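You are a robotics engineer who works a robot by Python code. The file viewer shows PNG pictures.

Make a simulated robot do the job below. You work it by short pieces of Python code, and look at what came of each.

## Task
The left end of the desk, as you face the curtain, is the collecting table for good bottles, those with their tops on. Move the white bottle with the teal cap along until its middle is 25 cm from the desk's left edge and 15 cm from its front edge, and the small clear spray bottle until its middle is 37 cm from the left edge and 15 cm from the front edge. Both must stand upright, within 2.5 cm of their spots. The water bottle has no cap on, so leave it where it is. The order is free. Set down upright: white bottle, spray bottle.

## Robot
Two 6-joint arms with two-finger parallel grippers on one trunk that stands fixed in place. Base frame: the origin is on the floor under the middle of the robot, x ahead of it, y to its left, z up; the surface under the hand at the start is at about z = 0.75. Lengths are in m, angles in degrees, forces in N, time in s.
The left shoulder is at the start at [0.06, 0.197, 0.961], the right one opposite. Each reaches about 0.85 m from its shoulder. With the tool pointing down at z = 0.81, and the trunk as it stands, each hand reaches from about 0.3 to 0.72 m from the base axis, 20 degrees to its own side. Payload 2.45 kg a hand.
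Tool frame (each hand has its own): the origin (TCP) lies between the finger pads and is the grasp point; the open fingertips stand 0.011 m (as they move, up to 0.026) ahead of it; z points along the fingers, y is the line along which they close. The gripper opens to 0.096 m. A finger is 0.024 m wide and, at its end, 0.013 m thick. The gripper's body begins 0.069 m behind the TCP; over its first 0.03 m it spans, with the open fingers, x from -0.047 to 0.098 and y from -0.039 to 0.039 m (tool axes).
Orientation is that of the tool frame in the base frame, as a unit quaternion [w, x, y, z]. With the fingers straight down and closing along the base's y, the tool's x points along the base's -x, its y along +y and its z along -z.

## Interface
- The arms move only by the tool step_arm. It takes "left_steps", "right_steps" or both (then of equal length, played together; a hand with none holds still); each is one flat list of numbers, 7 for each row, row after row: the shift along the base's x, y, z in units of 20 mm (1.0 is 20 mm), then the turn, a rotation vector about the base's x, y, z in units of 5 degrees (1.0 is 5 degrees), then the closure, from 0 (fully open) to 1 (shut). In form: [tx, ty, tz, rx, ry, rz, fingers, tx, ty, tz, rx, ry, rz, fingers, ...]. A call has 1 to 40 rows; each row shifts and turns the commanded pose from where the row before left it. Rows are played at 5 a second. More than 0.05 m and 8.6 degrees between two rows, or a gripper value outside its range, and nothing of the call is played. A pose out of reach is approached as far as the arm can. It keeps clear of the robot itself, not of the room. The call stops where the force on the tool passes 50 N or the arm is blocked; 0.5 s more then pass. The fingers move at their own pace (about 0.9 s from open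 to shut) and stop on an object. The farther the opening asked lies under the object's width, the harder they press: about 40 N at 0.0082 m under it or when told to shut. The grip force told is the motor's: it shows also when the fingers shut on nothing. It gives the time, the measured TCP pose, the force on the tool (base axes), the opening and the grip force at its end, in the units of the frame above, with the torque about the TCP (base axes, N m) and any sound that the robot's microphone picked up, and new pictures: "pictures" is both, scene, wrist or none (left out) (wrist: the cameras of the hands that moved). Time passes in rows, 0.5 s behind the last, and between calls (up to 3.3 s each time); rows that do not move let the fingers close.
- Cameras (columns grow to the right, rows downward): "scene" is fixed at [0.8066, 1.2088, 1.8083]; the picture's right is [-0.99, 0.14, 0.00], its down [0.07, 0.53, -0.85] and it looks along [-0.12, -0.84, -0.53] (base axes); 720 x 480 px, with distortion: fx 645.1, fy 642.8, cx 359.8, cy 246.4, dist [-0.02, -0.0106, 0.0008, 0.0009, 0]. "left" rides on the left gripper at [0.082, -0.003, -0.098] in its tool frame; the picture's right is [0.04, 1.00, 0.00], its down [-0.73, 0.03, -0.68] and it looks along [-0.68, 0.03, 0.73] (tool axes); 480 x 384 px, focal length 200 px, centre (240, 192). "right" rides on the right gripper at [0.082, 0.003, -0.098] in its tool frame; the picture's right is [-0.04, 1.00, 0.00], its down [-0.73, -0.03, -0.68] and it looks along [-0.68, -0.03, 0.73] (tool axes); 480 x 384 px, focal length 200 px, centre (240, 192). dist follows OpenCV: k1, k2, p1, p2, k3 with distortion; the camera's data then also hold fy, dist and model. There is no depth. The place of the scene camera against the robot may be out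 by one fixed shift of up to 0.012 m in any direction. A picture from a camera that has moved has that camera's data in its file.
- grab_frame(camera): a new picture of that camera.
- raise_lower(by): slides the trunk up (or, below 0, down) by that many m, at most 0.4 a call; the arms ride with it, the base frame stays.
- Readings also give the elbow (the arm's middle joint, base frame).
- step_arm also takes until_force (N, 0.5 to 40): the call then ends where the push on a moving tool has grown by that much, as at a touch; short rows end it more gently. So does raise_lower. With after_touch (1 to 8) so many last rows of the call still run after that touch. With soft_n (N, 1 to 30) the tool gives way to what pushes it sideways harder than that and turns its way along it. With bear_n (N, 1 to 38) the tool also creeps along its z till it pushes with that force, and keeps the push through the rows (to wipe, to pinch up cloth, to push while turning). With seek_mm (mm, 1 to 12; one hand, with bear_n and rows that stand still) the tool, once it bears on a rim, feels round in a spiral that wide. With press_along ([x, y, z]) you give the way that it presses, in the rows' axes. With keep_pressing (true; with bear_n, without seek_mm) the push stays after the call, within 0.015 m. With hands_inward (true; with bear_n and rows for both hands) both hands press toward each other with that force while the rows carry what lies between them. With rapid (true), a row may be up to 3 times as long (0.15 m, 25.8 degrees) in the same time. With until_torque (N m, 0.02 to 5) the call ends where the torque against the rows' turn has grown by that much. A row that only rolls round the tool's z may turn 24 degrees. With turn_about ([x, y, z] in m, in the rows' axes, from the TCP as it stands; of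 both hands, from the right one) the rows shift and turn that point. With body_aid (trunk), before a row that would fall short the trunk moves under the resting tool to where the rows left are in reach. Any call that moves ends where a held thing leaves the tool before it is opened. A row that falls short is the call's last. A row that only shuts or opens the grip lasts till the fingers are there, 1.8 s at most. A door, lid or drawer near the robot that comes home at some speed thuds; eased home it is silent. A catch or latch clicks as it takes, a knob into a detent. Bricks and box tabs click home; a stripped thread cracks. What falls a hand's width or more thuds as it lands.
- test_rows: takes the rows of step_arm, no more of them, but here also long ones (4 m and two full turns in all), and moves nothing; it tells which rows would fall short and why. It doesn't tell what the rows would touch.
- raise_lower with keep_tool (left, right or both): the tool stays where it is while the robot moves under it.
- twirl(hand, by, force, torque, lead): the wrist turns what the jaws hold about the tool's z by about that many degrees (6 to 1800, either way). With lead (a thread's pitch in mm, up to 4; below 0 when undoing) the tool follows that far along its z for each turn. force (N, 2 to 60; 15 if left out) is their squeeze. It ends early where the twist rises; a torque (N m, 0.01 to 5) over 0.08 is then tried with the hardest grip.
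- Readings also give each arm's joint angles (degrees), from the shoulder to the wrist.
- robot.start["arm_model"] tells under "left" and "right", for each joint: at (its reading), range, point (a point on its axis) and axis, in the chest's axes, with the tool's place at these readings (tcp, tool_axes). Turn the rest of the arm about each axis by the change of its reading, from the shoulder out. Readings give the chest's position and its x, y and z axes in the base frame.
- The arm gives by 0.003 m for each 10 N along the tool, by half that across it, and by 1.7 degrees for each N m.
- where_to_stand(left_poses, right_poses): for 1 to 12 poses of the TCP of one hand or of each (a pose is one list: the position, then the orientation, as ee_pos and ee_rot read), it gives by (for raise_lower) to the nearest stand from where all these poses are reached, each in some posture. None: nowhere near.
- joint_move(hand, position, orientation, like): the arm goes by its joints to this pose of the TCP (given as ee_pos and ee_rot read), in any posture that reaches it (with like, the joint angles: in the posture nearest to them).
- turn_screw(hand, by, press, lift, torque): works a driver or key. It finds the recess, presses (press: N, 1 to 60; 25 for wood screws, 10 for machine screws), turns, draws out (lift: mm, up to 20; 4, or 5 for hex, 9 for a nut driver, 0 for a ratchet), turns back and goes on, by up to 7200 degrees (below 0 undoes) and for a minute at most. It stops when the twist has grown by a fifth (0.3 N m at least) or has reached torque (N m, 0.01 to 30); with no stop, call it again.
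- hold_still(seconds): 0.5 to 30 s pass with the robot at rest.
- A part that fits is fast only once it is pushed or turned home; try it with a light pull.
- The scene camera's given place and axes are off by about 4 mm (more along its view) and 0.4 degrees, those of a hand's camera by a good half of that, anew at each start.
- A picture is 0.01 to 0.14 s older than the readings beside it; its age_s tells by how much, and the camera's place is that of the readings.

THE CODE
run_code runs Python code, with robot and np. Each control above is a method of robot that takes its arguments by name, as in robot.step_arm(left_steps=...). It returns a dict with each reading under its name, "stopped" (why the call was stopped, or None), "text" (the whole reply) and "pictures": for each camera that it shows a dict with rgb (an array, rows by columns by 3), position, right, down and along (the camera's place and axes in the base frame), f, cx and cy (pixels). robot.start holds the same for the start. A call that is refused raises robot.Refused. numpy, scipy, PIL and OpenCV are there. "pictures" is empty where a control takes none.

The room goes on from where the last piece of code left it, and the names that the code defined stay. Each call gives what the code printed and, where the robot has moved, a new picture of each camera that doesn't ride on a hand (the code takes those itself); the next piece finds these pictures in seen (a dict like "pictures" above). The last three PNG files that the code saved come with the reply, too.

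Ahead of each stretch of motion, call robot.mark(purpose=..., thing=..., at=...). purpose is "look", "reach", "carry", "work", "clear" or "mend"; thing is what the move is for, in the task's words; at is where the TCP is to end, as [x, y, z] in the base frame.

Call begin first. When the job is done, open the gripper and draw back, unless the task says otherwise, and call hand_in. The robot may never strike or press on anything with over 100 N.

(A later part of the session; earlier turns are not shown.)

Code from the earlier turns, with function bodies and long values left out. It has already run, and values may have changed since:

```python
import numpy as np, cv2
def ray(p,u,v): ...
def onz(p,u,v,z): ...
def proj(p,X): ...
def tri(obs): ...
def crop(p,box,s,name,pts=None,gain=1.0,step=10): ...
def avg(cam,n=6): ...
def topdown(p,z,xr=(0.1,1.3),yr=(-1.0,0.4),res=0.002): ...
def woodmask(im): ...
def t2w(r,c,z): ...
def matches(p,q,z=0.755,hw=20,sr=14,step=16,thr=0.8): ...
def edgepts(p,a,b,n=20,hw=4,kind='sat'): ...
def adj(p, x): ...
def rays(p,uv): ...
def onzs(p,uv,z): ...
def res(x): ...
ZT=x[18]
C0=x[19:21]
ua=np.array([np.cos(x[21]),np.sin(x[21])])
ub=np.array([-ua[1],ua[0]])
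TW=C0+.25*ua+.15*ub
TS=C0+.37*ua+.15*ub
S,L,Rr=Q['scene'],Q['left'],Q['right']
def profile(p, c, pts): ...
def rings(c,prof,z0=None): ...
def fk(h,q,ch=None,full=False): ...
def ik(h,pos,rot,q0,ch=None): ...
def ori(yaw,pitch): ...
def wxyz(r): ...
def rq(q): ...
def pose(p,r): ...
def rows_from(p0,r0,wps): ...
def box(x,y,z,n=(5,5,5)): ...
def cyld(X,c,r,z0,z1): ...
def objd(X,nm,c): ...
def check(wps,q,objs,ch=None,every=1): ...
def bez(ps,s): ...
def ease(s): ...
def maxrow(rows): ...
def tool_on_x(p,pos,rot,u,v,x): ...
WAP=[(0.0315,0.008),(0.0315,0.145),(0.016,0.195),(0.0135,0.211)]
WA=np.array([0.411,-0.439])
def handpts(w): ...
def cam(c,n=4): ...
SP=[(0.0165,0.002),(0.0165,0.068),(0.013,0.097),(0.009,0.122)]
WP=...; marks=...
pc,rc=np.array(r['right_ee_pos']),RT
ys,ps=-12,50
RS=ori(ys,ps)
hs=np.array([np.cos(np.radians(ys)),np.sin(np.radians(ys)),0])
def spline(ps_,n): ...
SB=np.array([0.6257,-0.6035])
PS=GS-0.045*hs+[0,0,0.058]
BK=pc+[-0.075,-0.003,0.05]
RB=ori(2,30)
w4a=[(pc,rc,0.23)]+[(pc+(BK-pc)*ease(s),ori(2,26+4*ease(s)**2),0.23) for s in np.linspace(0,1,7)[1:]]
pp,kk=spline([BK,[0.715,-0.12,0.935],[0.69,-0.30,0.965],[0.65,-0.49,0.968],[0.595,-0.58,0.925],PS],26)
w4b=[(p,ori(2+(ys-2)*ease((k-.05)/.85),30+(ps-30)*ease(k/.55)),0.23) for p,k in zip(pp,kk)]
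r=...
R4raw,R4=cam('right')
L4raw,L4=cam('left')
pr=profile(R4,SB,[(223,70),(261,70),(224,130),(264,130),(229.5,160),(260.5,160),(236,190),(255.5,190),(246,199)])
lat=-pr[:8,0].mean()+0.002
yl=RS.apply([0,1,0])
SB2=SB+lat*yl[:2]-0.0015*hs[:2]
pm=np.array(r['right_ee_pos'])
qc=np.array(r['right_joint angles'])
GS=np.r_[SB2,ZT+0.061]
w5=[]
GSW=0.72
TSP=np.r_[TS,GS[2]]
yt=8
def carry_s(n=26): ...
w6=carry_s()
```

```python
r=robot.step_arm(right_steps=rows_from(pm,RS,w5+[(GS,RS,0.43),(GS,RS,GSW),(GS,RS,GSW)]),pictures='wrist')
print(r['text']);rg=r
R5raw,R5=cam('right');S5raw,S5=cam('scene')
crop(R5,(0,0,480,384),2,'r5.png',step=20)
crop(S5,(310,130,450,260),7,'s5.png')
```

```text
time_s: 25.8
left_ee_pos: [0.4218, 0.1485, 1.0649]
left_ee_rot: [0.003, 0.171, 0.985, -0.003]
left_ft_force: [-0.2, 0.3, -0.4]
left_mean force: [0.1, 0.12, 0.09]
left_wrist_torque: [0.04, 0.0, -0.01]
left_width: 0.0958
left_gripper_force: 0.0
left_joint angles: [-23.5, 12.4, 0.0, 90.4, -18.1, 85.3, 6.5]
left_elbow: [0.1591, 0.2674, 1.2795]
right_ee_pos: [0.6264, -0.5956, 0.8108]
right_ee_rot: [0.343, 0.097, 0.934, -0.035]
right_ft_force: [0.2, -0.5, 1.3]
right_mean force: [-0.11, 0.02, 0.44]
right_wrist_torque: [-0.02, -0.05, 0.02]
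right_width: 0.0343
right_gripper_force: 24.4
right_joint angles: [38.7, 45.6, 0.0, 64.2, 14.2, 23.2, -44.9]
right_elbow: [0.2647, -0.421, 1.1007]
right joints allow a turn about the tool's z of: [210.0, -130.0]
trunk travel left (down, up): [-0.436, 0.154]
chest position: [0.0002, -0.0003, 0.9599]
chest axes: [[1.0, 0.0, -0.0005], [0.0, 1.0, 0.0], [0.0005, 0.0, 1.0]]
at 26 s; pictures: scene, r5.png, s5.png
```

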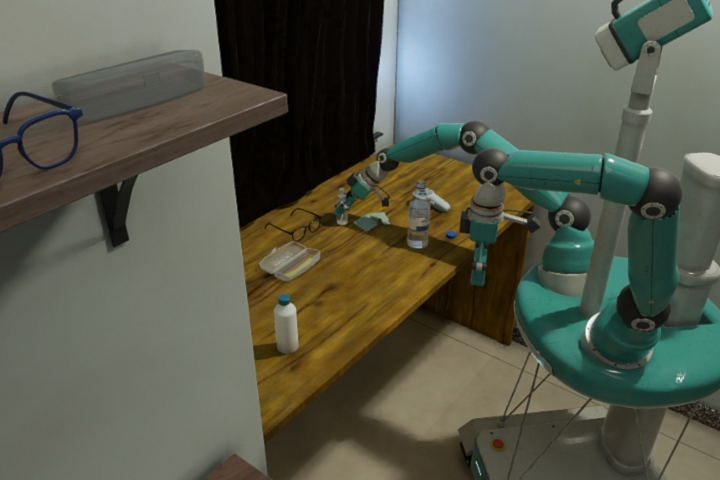

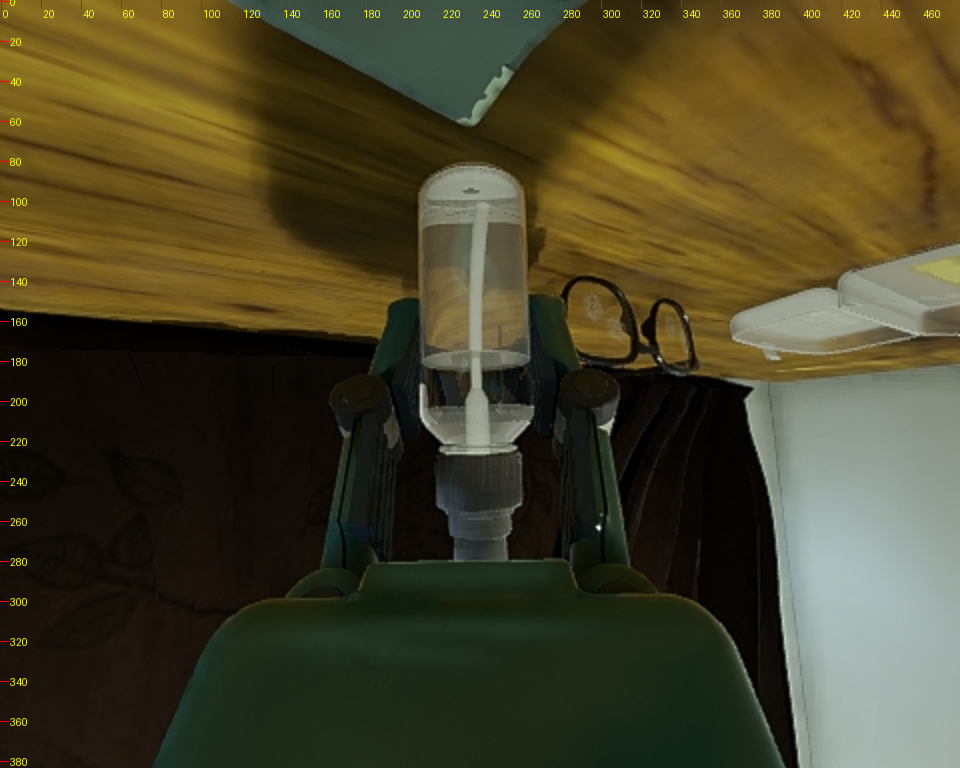

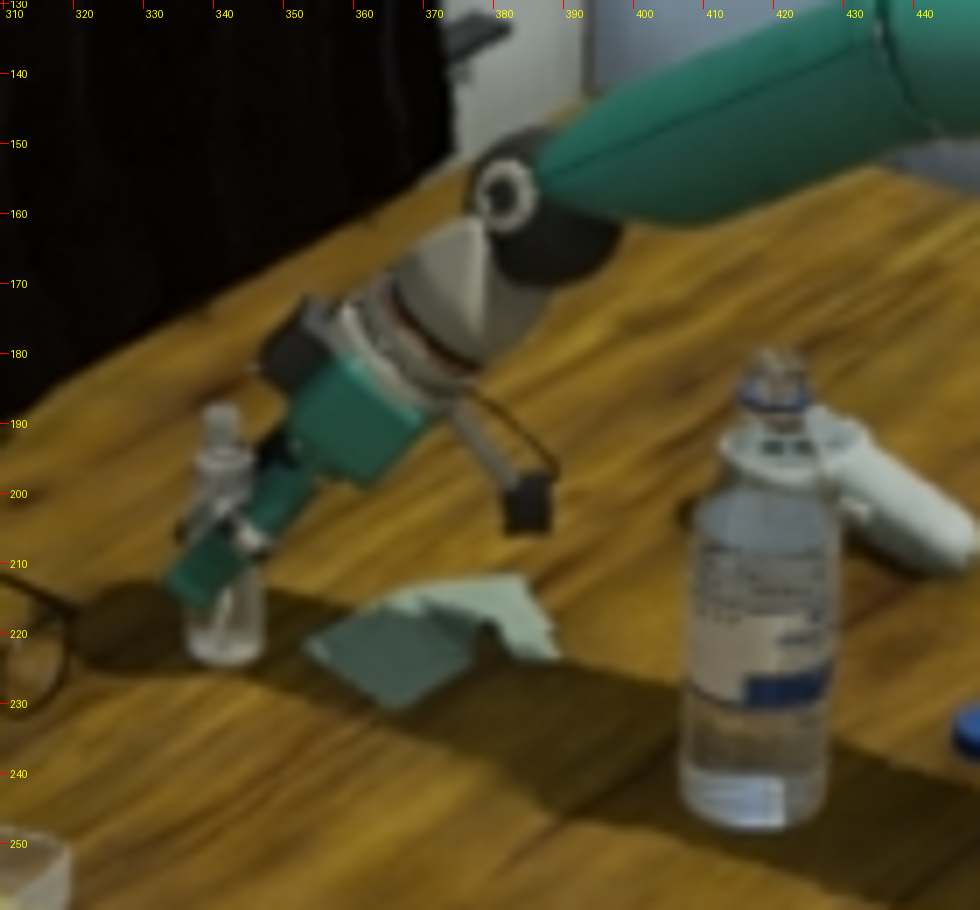

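```python
robot.mark(purpose='carry',thing='small clear spray bottle',at=[float(v) for v in TSP])
r=robot.step_arm(right_steps=rows_from(GS,RS,w6))
print(r['right_ee_pos'],r['right_ee_rot'],r['right_width'],r['right_ft_force'],r['stopped'])
if r['stopped'] is None and r['right_width']>0.032 and np.linalg.norm(np.array(r['right_ee_pos'])[:2]-TS)<0.006:
    rows=[]
    for dz in (-.003,-.002,-.002,-.0015,-.0015,-.001,-.001): rows+=[0,0,dz/.02,0,0,0,GSW]
    r=robot.step_arm(right_steps=rows,until_force=3)
print(r['text'])
R6raw,R6=cam('right');L6raw,L6=cam('left')
SP=[(0.0175,0.002),(0.0175,0.072),(0.0135,0.099),(0.0085,0.126)]
crop(R6,(0,0,480,384),2,'r6.png',step=20)
crop(L6,(150,150,340,290),6,'l6.png',pts=proj(L6,np.vstack([rings(TS,SP),marks])))
```

```text
[0.7421, -0.0938, 0.818] [0.342, -0.065, 0.937, 0.022] 0.0343 [0.5, -0.1, -0.9] None
time_s: 33.2
left_ee_pos: [0.4219, 0.1485, 1.0649]
left_ee_rot: [0.003, 0.171, 0.985, -0.003]
left_ft_force: [-0.2, 0.4, 0.2]
left_wrist_torque: [0.01, 0.01, 0.0]
left_width: 0.0958
left_gripper_force: 0.1
left_joint angles: [-23.5, 12.4, 0.0, 90.4, -18.1, 85.4, 6.5]
left_elbow: [0.1591, 0.2674, 1.2795]
right_ee_pos: [0.7435, -0.0947, 0.8097]
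right_ee_rot: [0.344, -0.065, 0.937, 0.022]
right_ft_force: [0.5, 0.1, 1.0]
right_wrist_torque: [0.02, -0.07, -0.02]
right_width: 0.0343
right_gripper_force: 23.7
right_joint angles: [-9.0, 58.8, 0.0, 70.5, -54.9, 20.0, 41.3]
right_elbow: [0.3622, -0.201, 1.1126]
right joints allow a turn about the tool's z of: [130.0, -210.0]
trunk travel left (down, up): [-0.436, 0.154]
chest position: [0.0002, -0.0003, 0.9599]
chest axes: [[1.0, 0.0, -0.0006], [0.0, 1.0, 0.0], [0.0006, 0.0, 1.0]]
stopped in row 6 (right hand): the force on the tool changed by as much as was asked; the commanded pose now lies on the row's line, as far along as the tool got
at 33 s; pictures: scene, r6.png, l6.png
```

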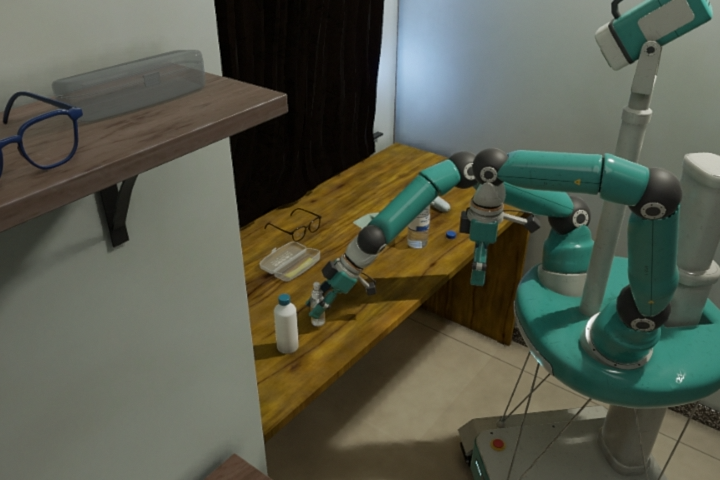

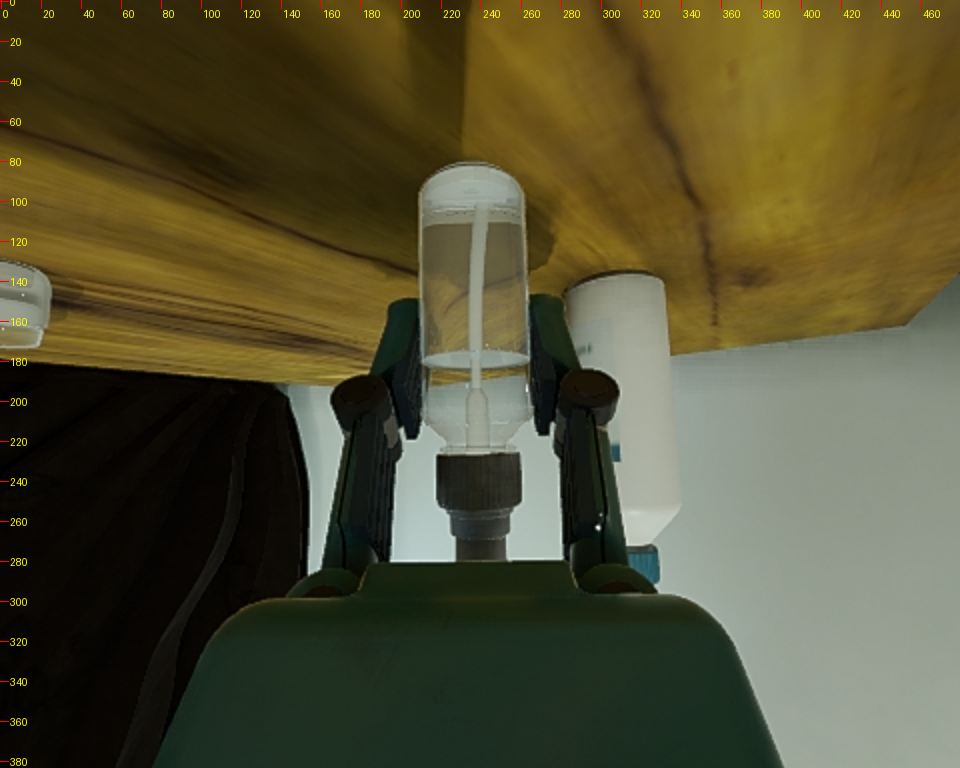

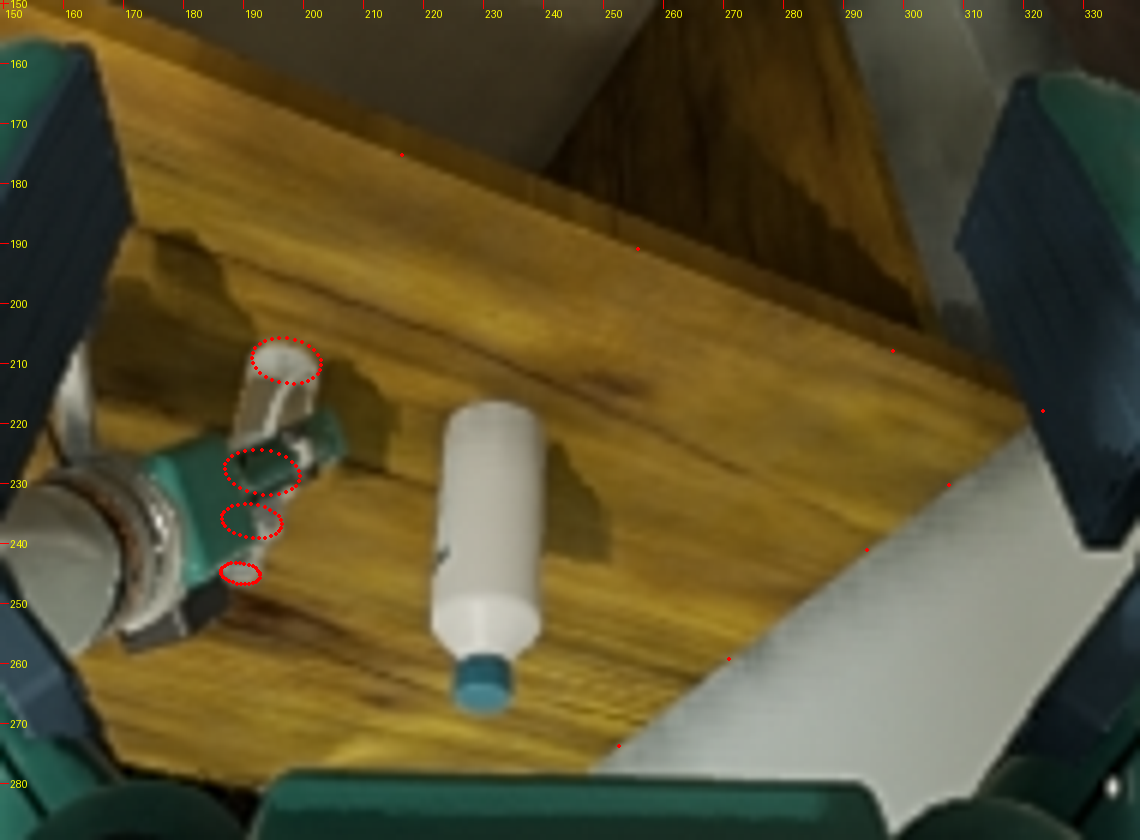

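```python
pc=np.array(r['right_ee_pos']);rc=ori(yt,ps);qc=np.array(r['right_joint angles'])
END=pc-0.17*rc.apply([0,0,1])
w7=[(pc,rc,0.38)]+[(pc+(END-pc)*ease(s),rc,0.38*(1-ease((s-.3)/.6))) for s in np.linspace(0,1,11)[1:]]
check(w7,qc,{'water':WA,'white':TW,'spray':pc[:2]})
rows=rows_from(pc,rc,w7);t=robot.test_rows(right_steps=rows)['text'];print(t)
if t.startswith('every'):
    robot.mark(purpose='clear',thing='small clear spray bottle',at=[float(v) for v in END])
    r=robot.step_arm(right_steps=rows);print(r['text'])
    R7raw,R7=cam('right');L7raw,L7=cam('left');S7raw,S7=cam('scene')
    pts=np.vstack([rings(TS,SP),rings(TW,WP),marks])
    crop(R7,(0,0,480,384),2,'r7.png',pts=proj(R7,pts),step=20)
    crop(L7,(150,150,340,290),6,'l7.png',pts=proj(L7,marks))
    crop(S7,(240,165,480,380),5,'s7.png',pts=proj(S7,np.vstack([marks,rings(WA,WAP)])))
```

```text
0 [ 0.744 -0.095  0.81 ] [ -9  59  70 -54  20  40] e0.0 desk 0.034 water 0.288/0.23 white 0.050/0.20 spray 0.013/0.12
1 [ 0.74  -0.095  0.813] [ -9  58  71 -54  20  41] e0.0 desk 0.038 water 0.287/0.23 white 0.053/0.21 spray 0.013/0.13
2 [ 0.732 -0.096  0.823] [ -9  56  74 -56  20  43] e0.0 desk 0.048 water 0.285/0.23 white 0.061/0.22 spray 0.013/0.14
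3 [ 0.72  -0.098  0.838] [-10  53  78 -58  20  45] e0.0 desk 0.062 water 0.283/0.24 white 0.072/0.23 spray 0.013/0.16
4 [ 0.705 -0.1    0.856] [-11  49  82 -59  20  47] e0.0 desk 0.080 water 0.282/0.25 white 0.087/0.25 spray 0.021/0.18
5 [ 0.689 -0.102  0.875] [-11  45  87 -60  20  48] e0.0 desk 0.100 water 0.280/0.25 white 0.102/0.28 spray 0.037/0.21
6 [ 0.673 -0.105  0.894] [-12  41  90 -59  21  48] e0.0 desk 0.121 water 0.274/0.26 white 0.120/0.30 spray 0.055/0.23
7 [ 0.659 -0.107  0.912] [-13  37  93 -58  22  48] e0.0 desk 0.140 water 0.269/0.27 white 0.139/0.32 spray 0.076/0.26
8 [ 0.647 -0.108  0.926] [-14  34  96 -57  23  47] e0.0 desk 0.157 water 0.266/0.27 white 0.157/0.34 spray 0.096/0.27
9 [ 0.638 -0.109  0.936] [-15  32  97 -56  24  47] e0.0 desk 0.170 water 0.265/0.27 white 0.171/0.35 spray 0.111/0.29
10 [ 0.635 -0.11   0.94 ] [-15  31  97 -56  24  46] e0.0 desk 0.174 water 0.265/0.28 white 0.176/0.35 spray 0.115/0.29
every row is in reach
time_s: 36.2
left_ee_pos: [0.4218, 0.1485, 1.065]
left_ee_rot: [0.003, 0.171, 0.985, -0.003]
left_ft_force: [-0.3, 0.4, 0.3]
left_wrist_torque: [0.03, 0.0, 0.01]
left_width: 0.0958
left_gripper_force: 0.1
left_joint angles: [-23.5, 12.4, 0.0, 90.4, -18.1, 85.4, 6.5]
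left_elbow: [0.1591, 0.2674, 1.2795]
right_ee_pos: [0.6349, -0.1087, 0.9411]
right_ee_rot: [0.341, -0.066, 0.937, 0.025]
right_ft_force: [0.3, 0.4, 0.0]
right_wrist_torque: [-0.02, -0.02, 0.02]
right_width: 0.0955
right_gripper_force: 0.0
right_joint angles: [-14.9, 31.0, 0.0, 97.5, -55.3, 24.0, 45.7]
right_elbow: [0.2551, -0.2372, 1.2302]
right joints allow a turn about the tool's z of: [120.0, -220.0]
trunk travel left (down, up): [-0.436, 0.154]
chest position: [0.0002, -0.0004, 0.9599]
chest axes: [[1.0, 0.0, -0.0005], [0.0, 1.0, 0.0], [0.0005, 0.0, 1.0]]
at 36 s; pictures: scene, r7.png, l7.png, s7.png
```

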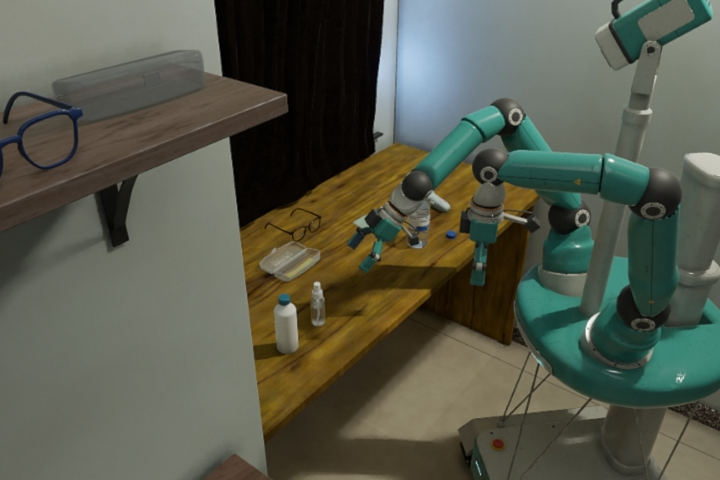

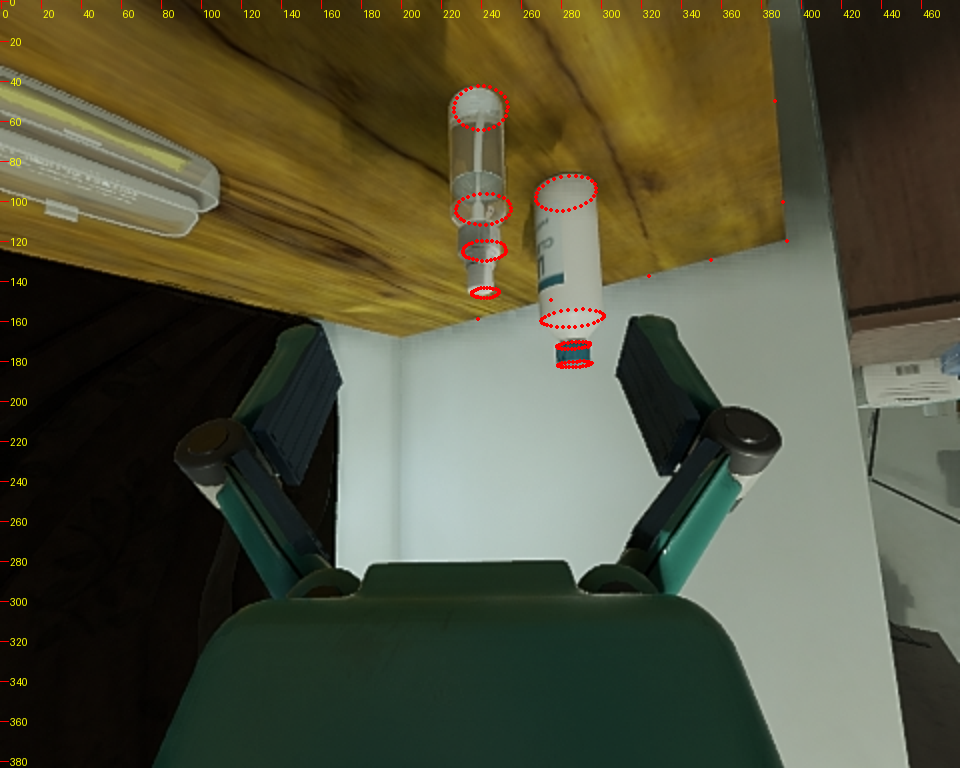

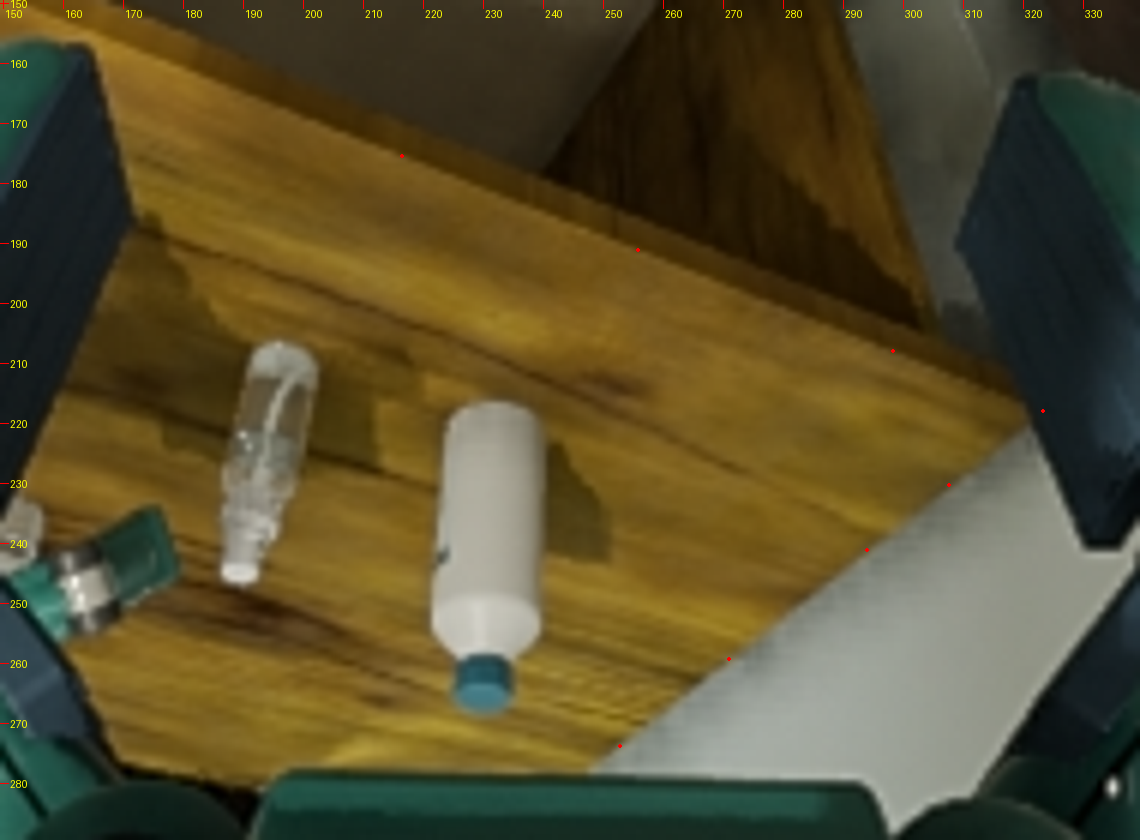

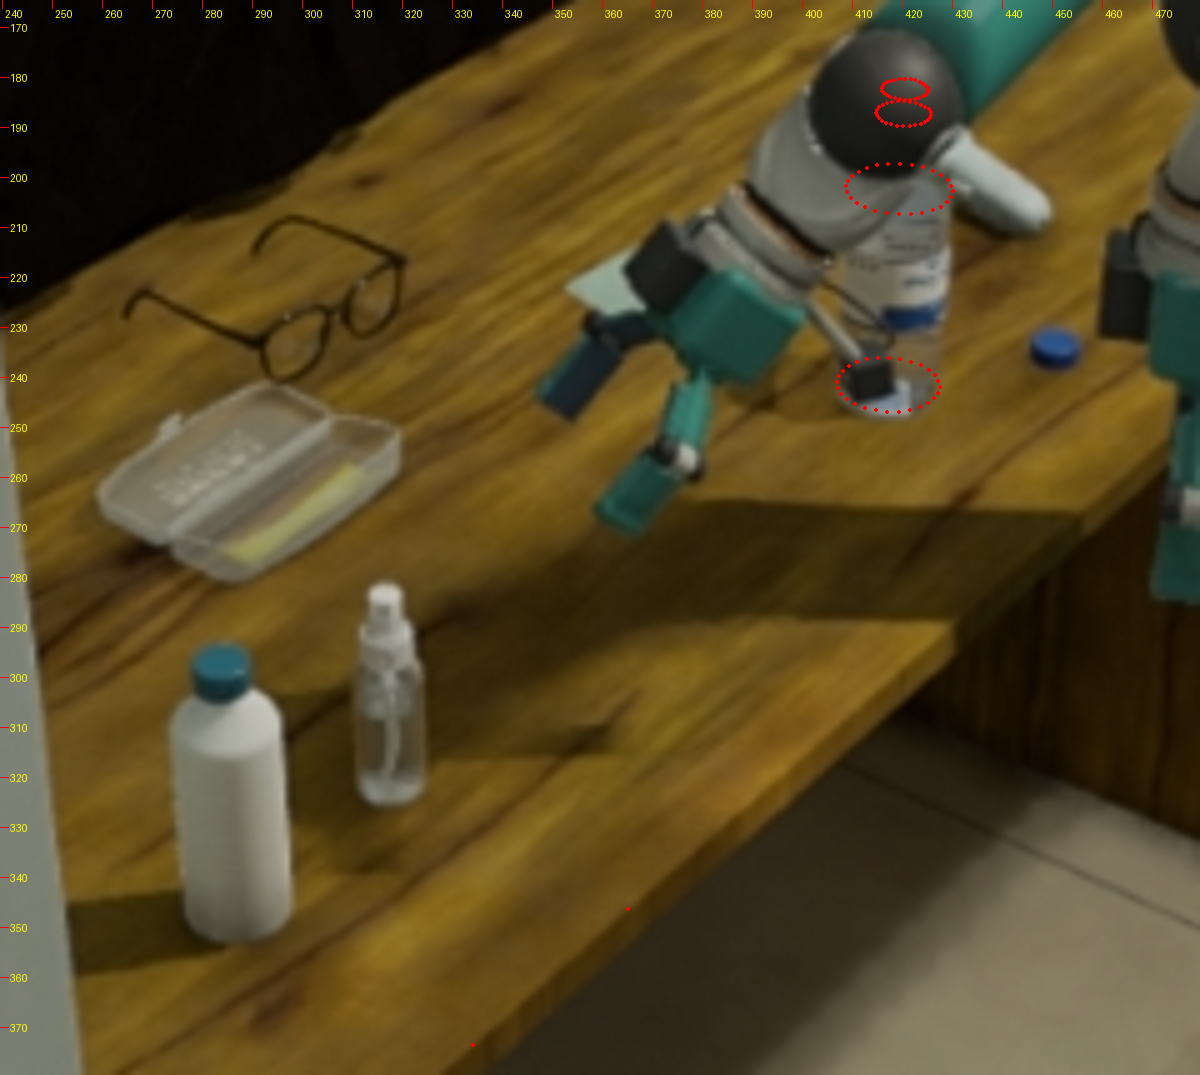

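```python
for nm,obs in [('white',[(S7,283.8,297),(L7,230.2,265.8),(R7,285.7,181.5)]),('spray',[(S7,316.6,283.2),(L7,189.4,245),(R7,240.3,146)])]:
    X,e=tri(obs);print(nm,X,'from left, front:',(X[:2]-C0)@np.c_[ua,ub],np.round(e,4))
```

```text
white [ 0.826  -0.0101  0.9046] from left, front: [0.2518 0.1497] [0.0011 0.0009 0.0014]
spray [ 0.7434 -0.0955  0.8753] from left, front: [0.3707 0.1518] [0.0004 0.0005 0.0008]
at 36 s; pictures: none, as the robot has not moved
```

Request:
hand_in()

```text
Handed in.
```

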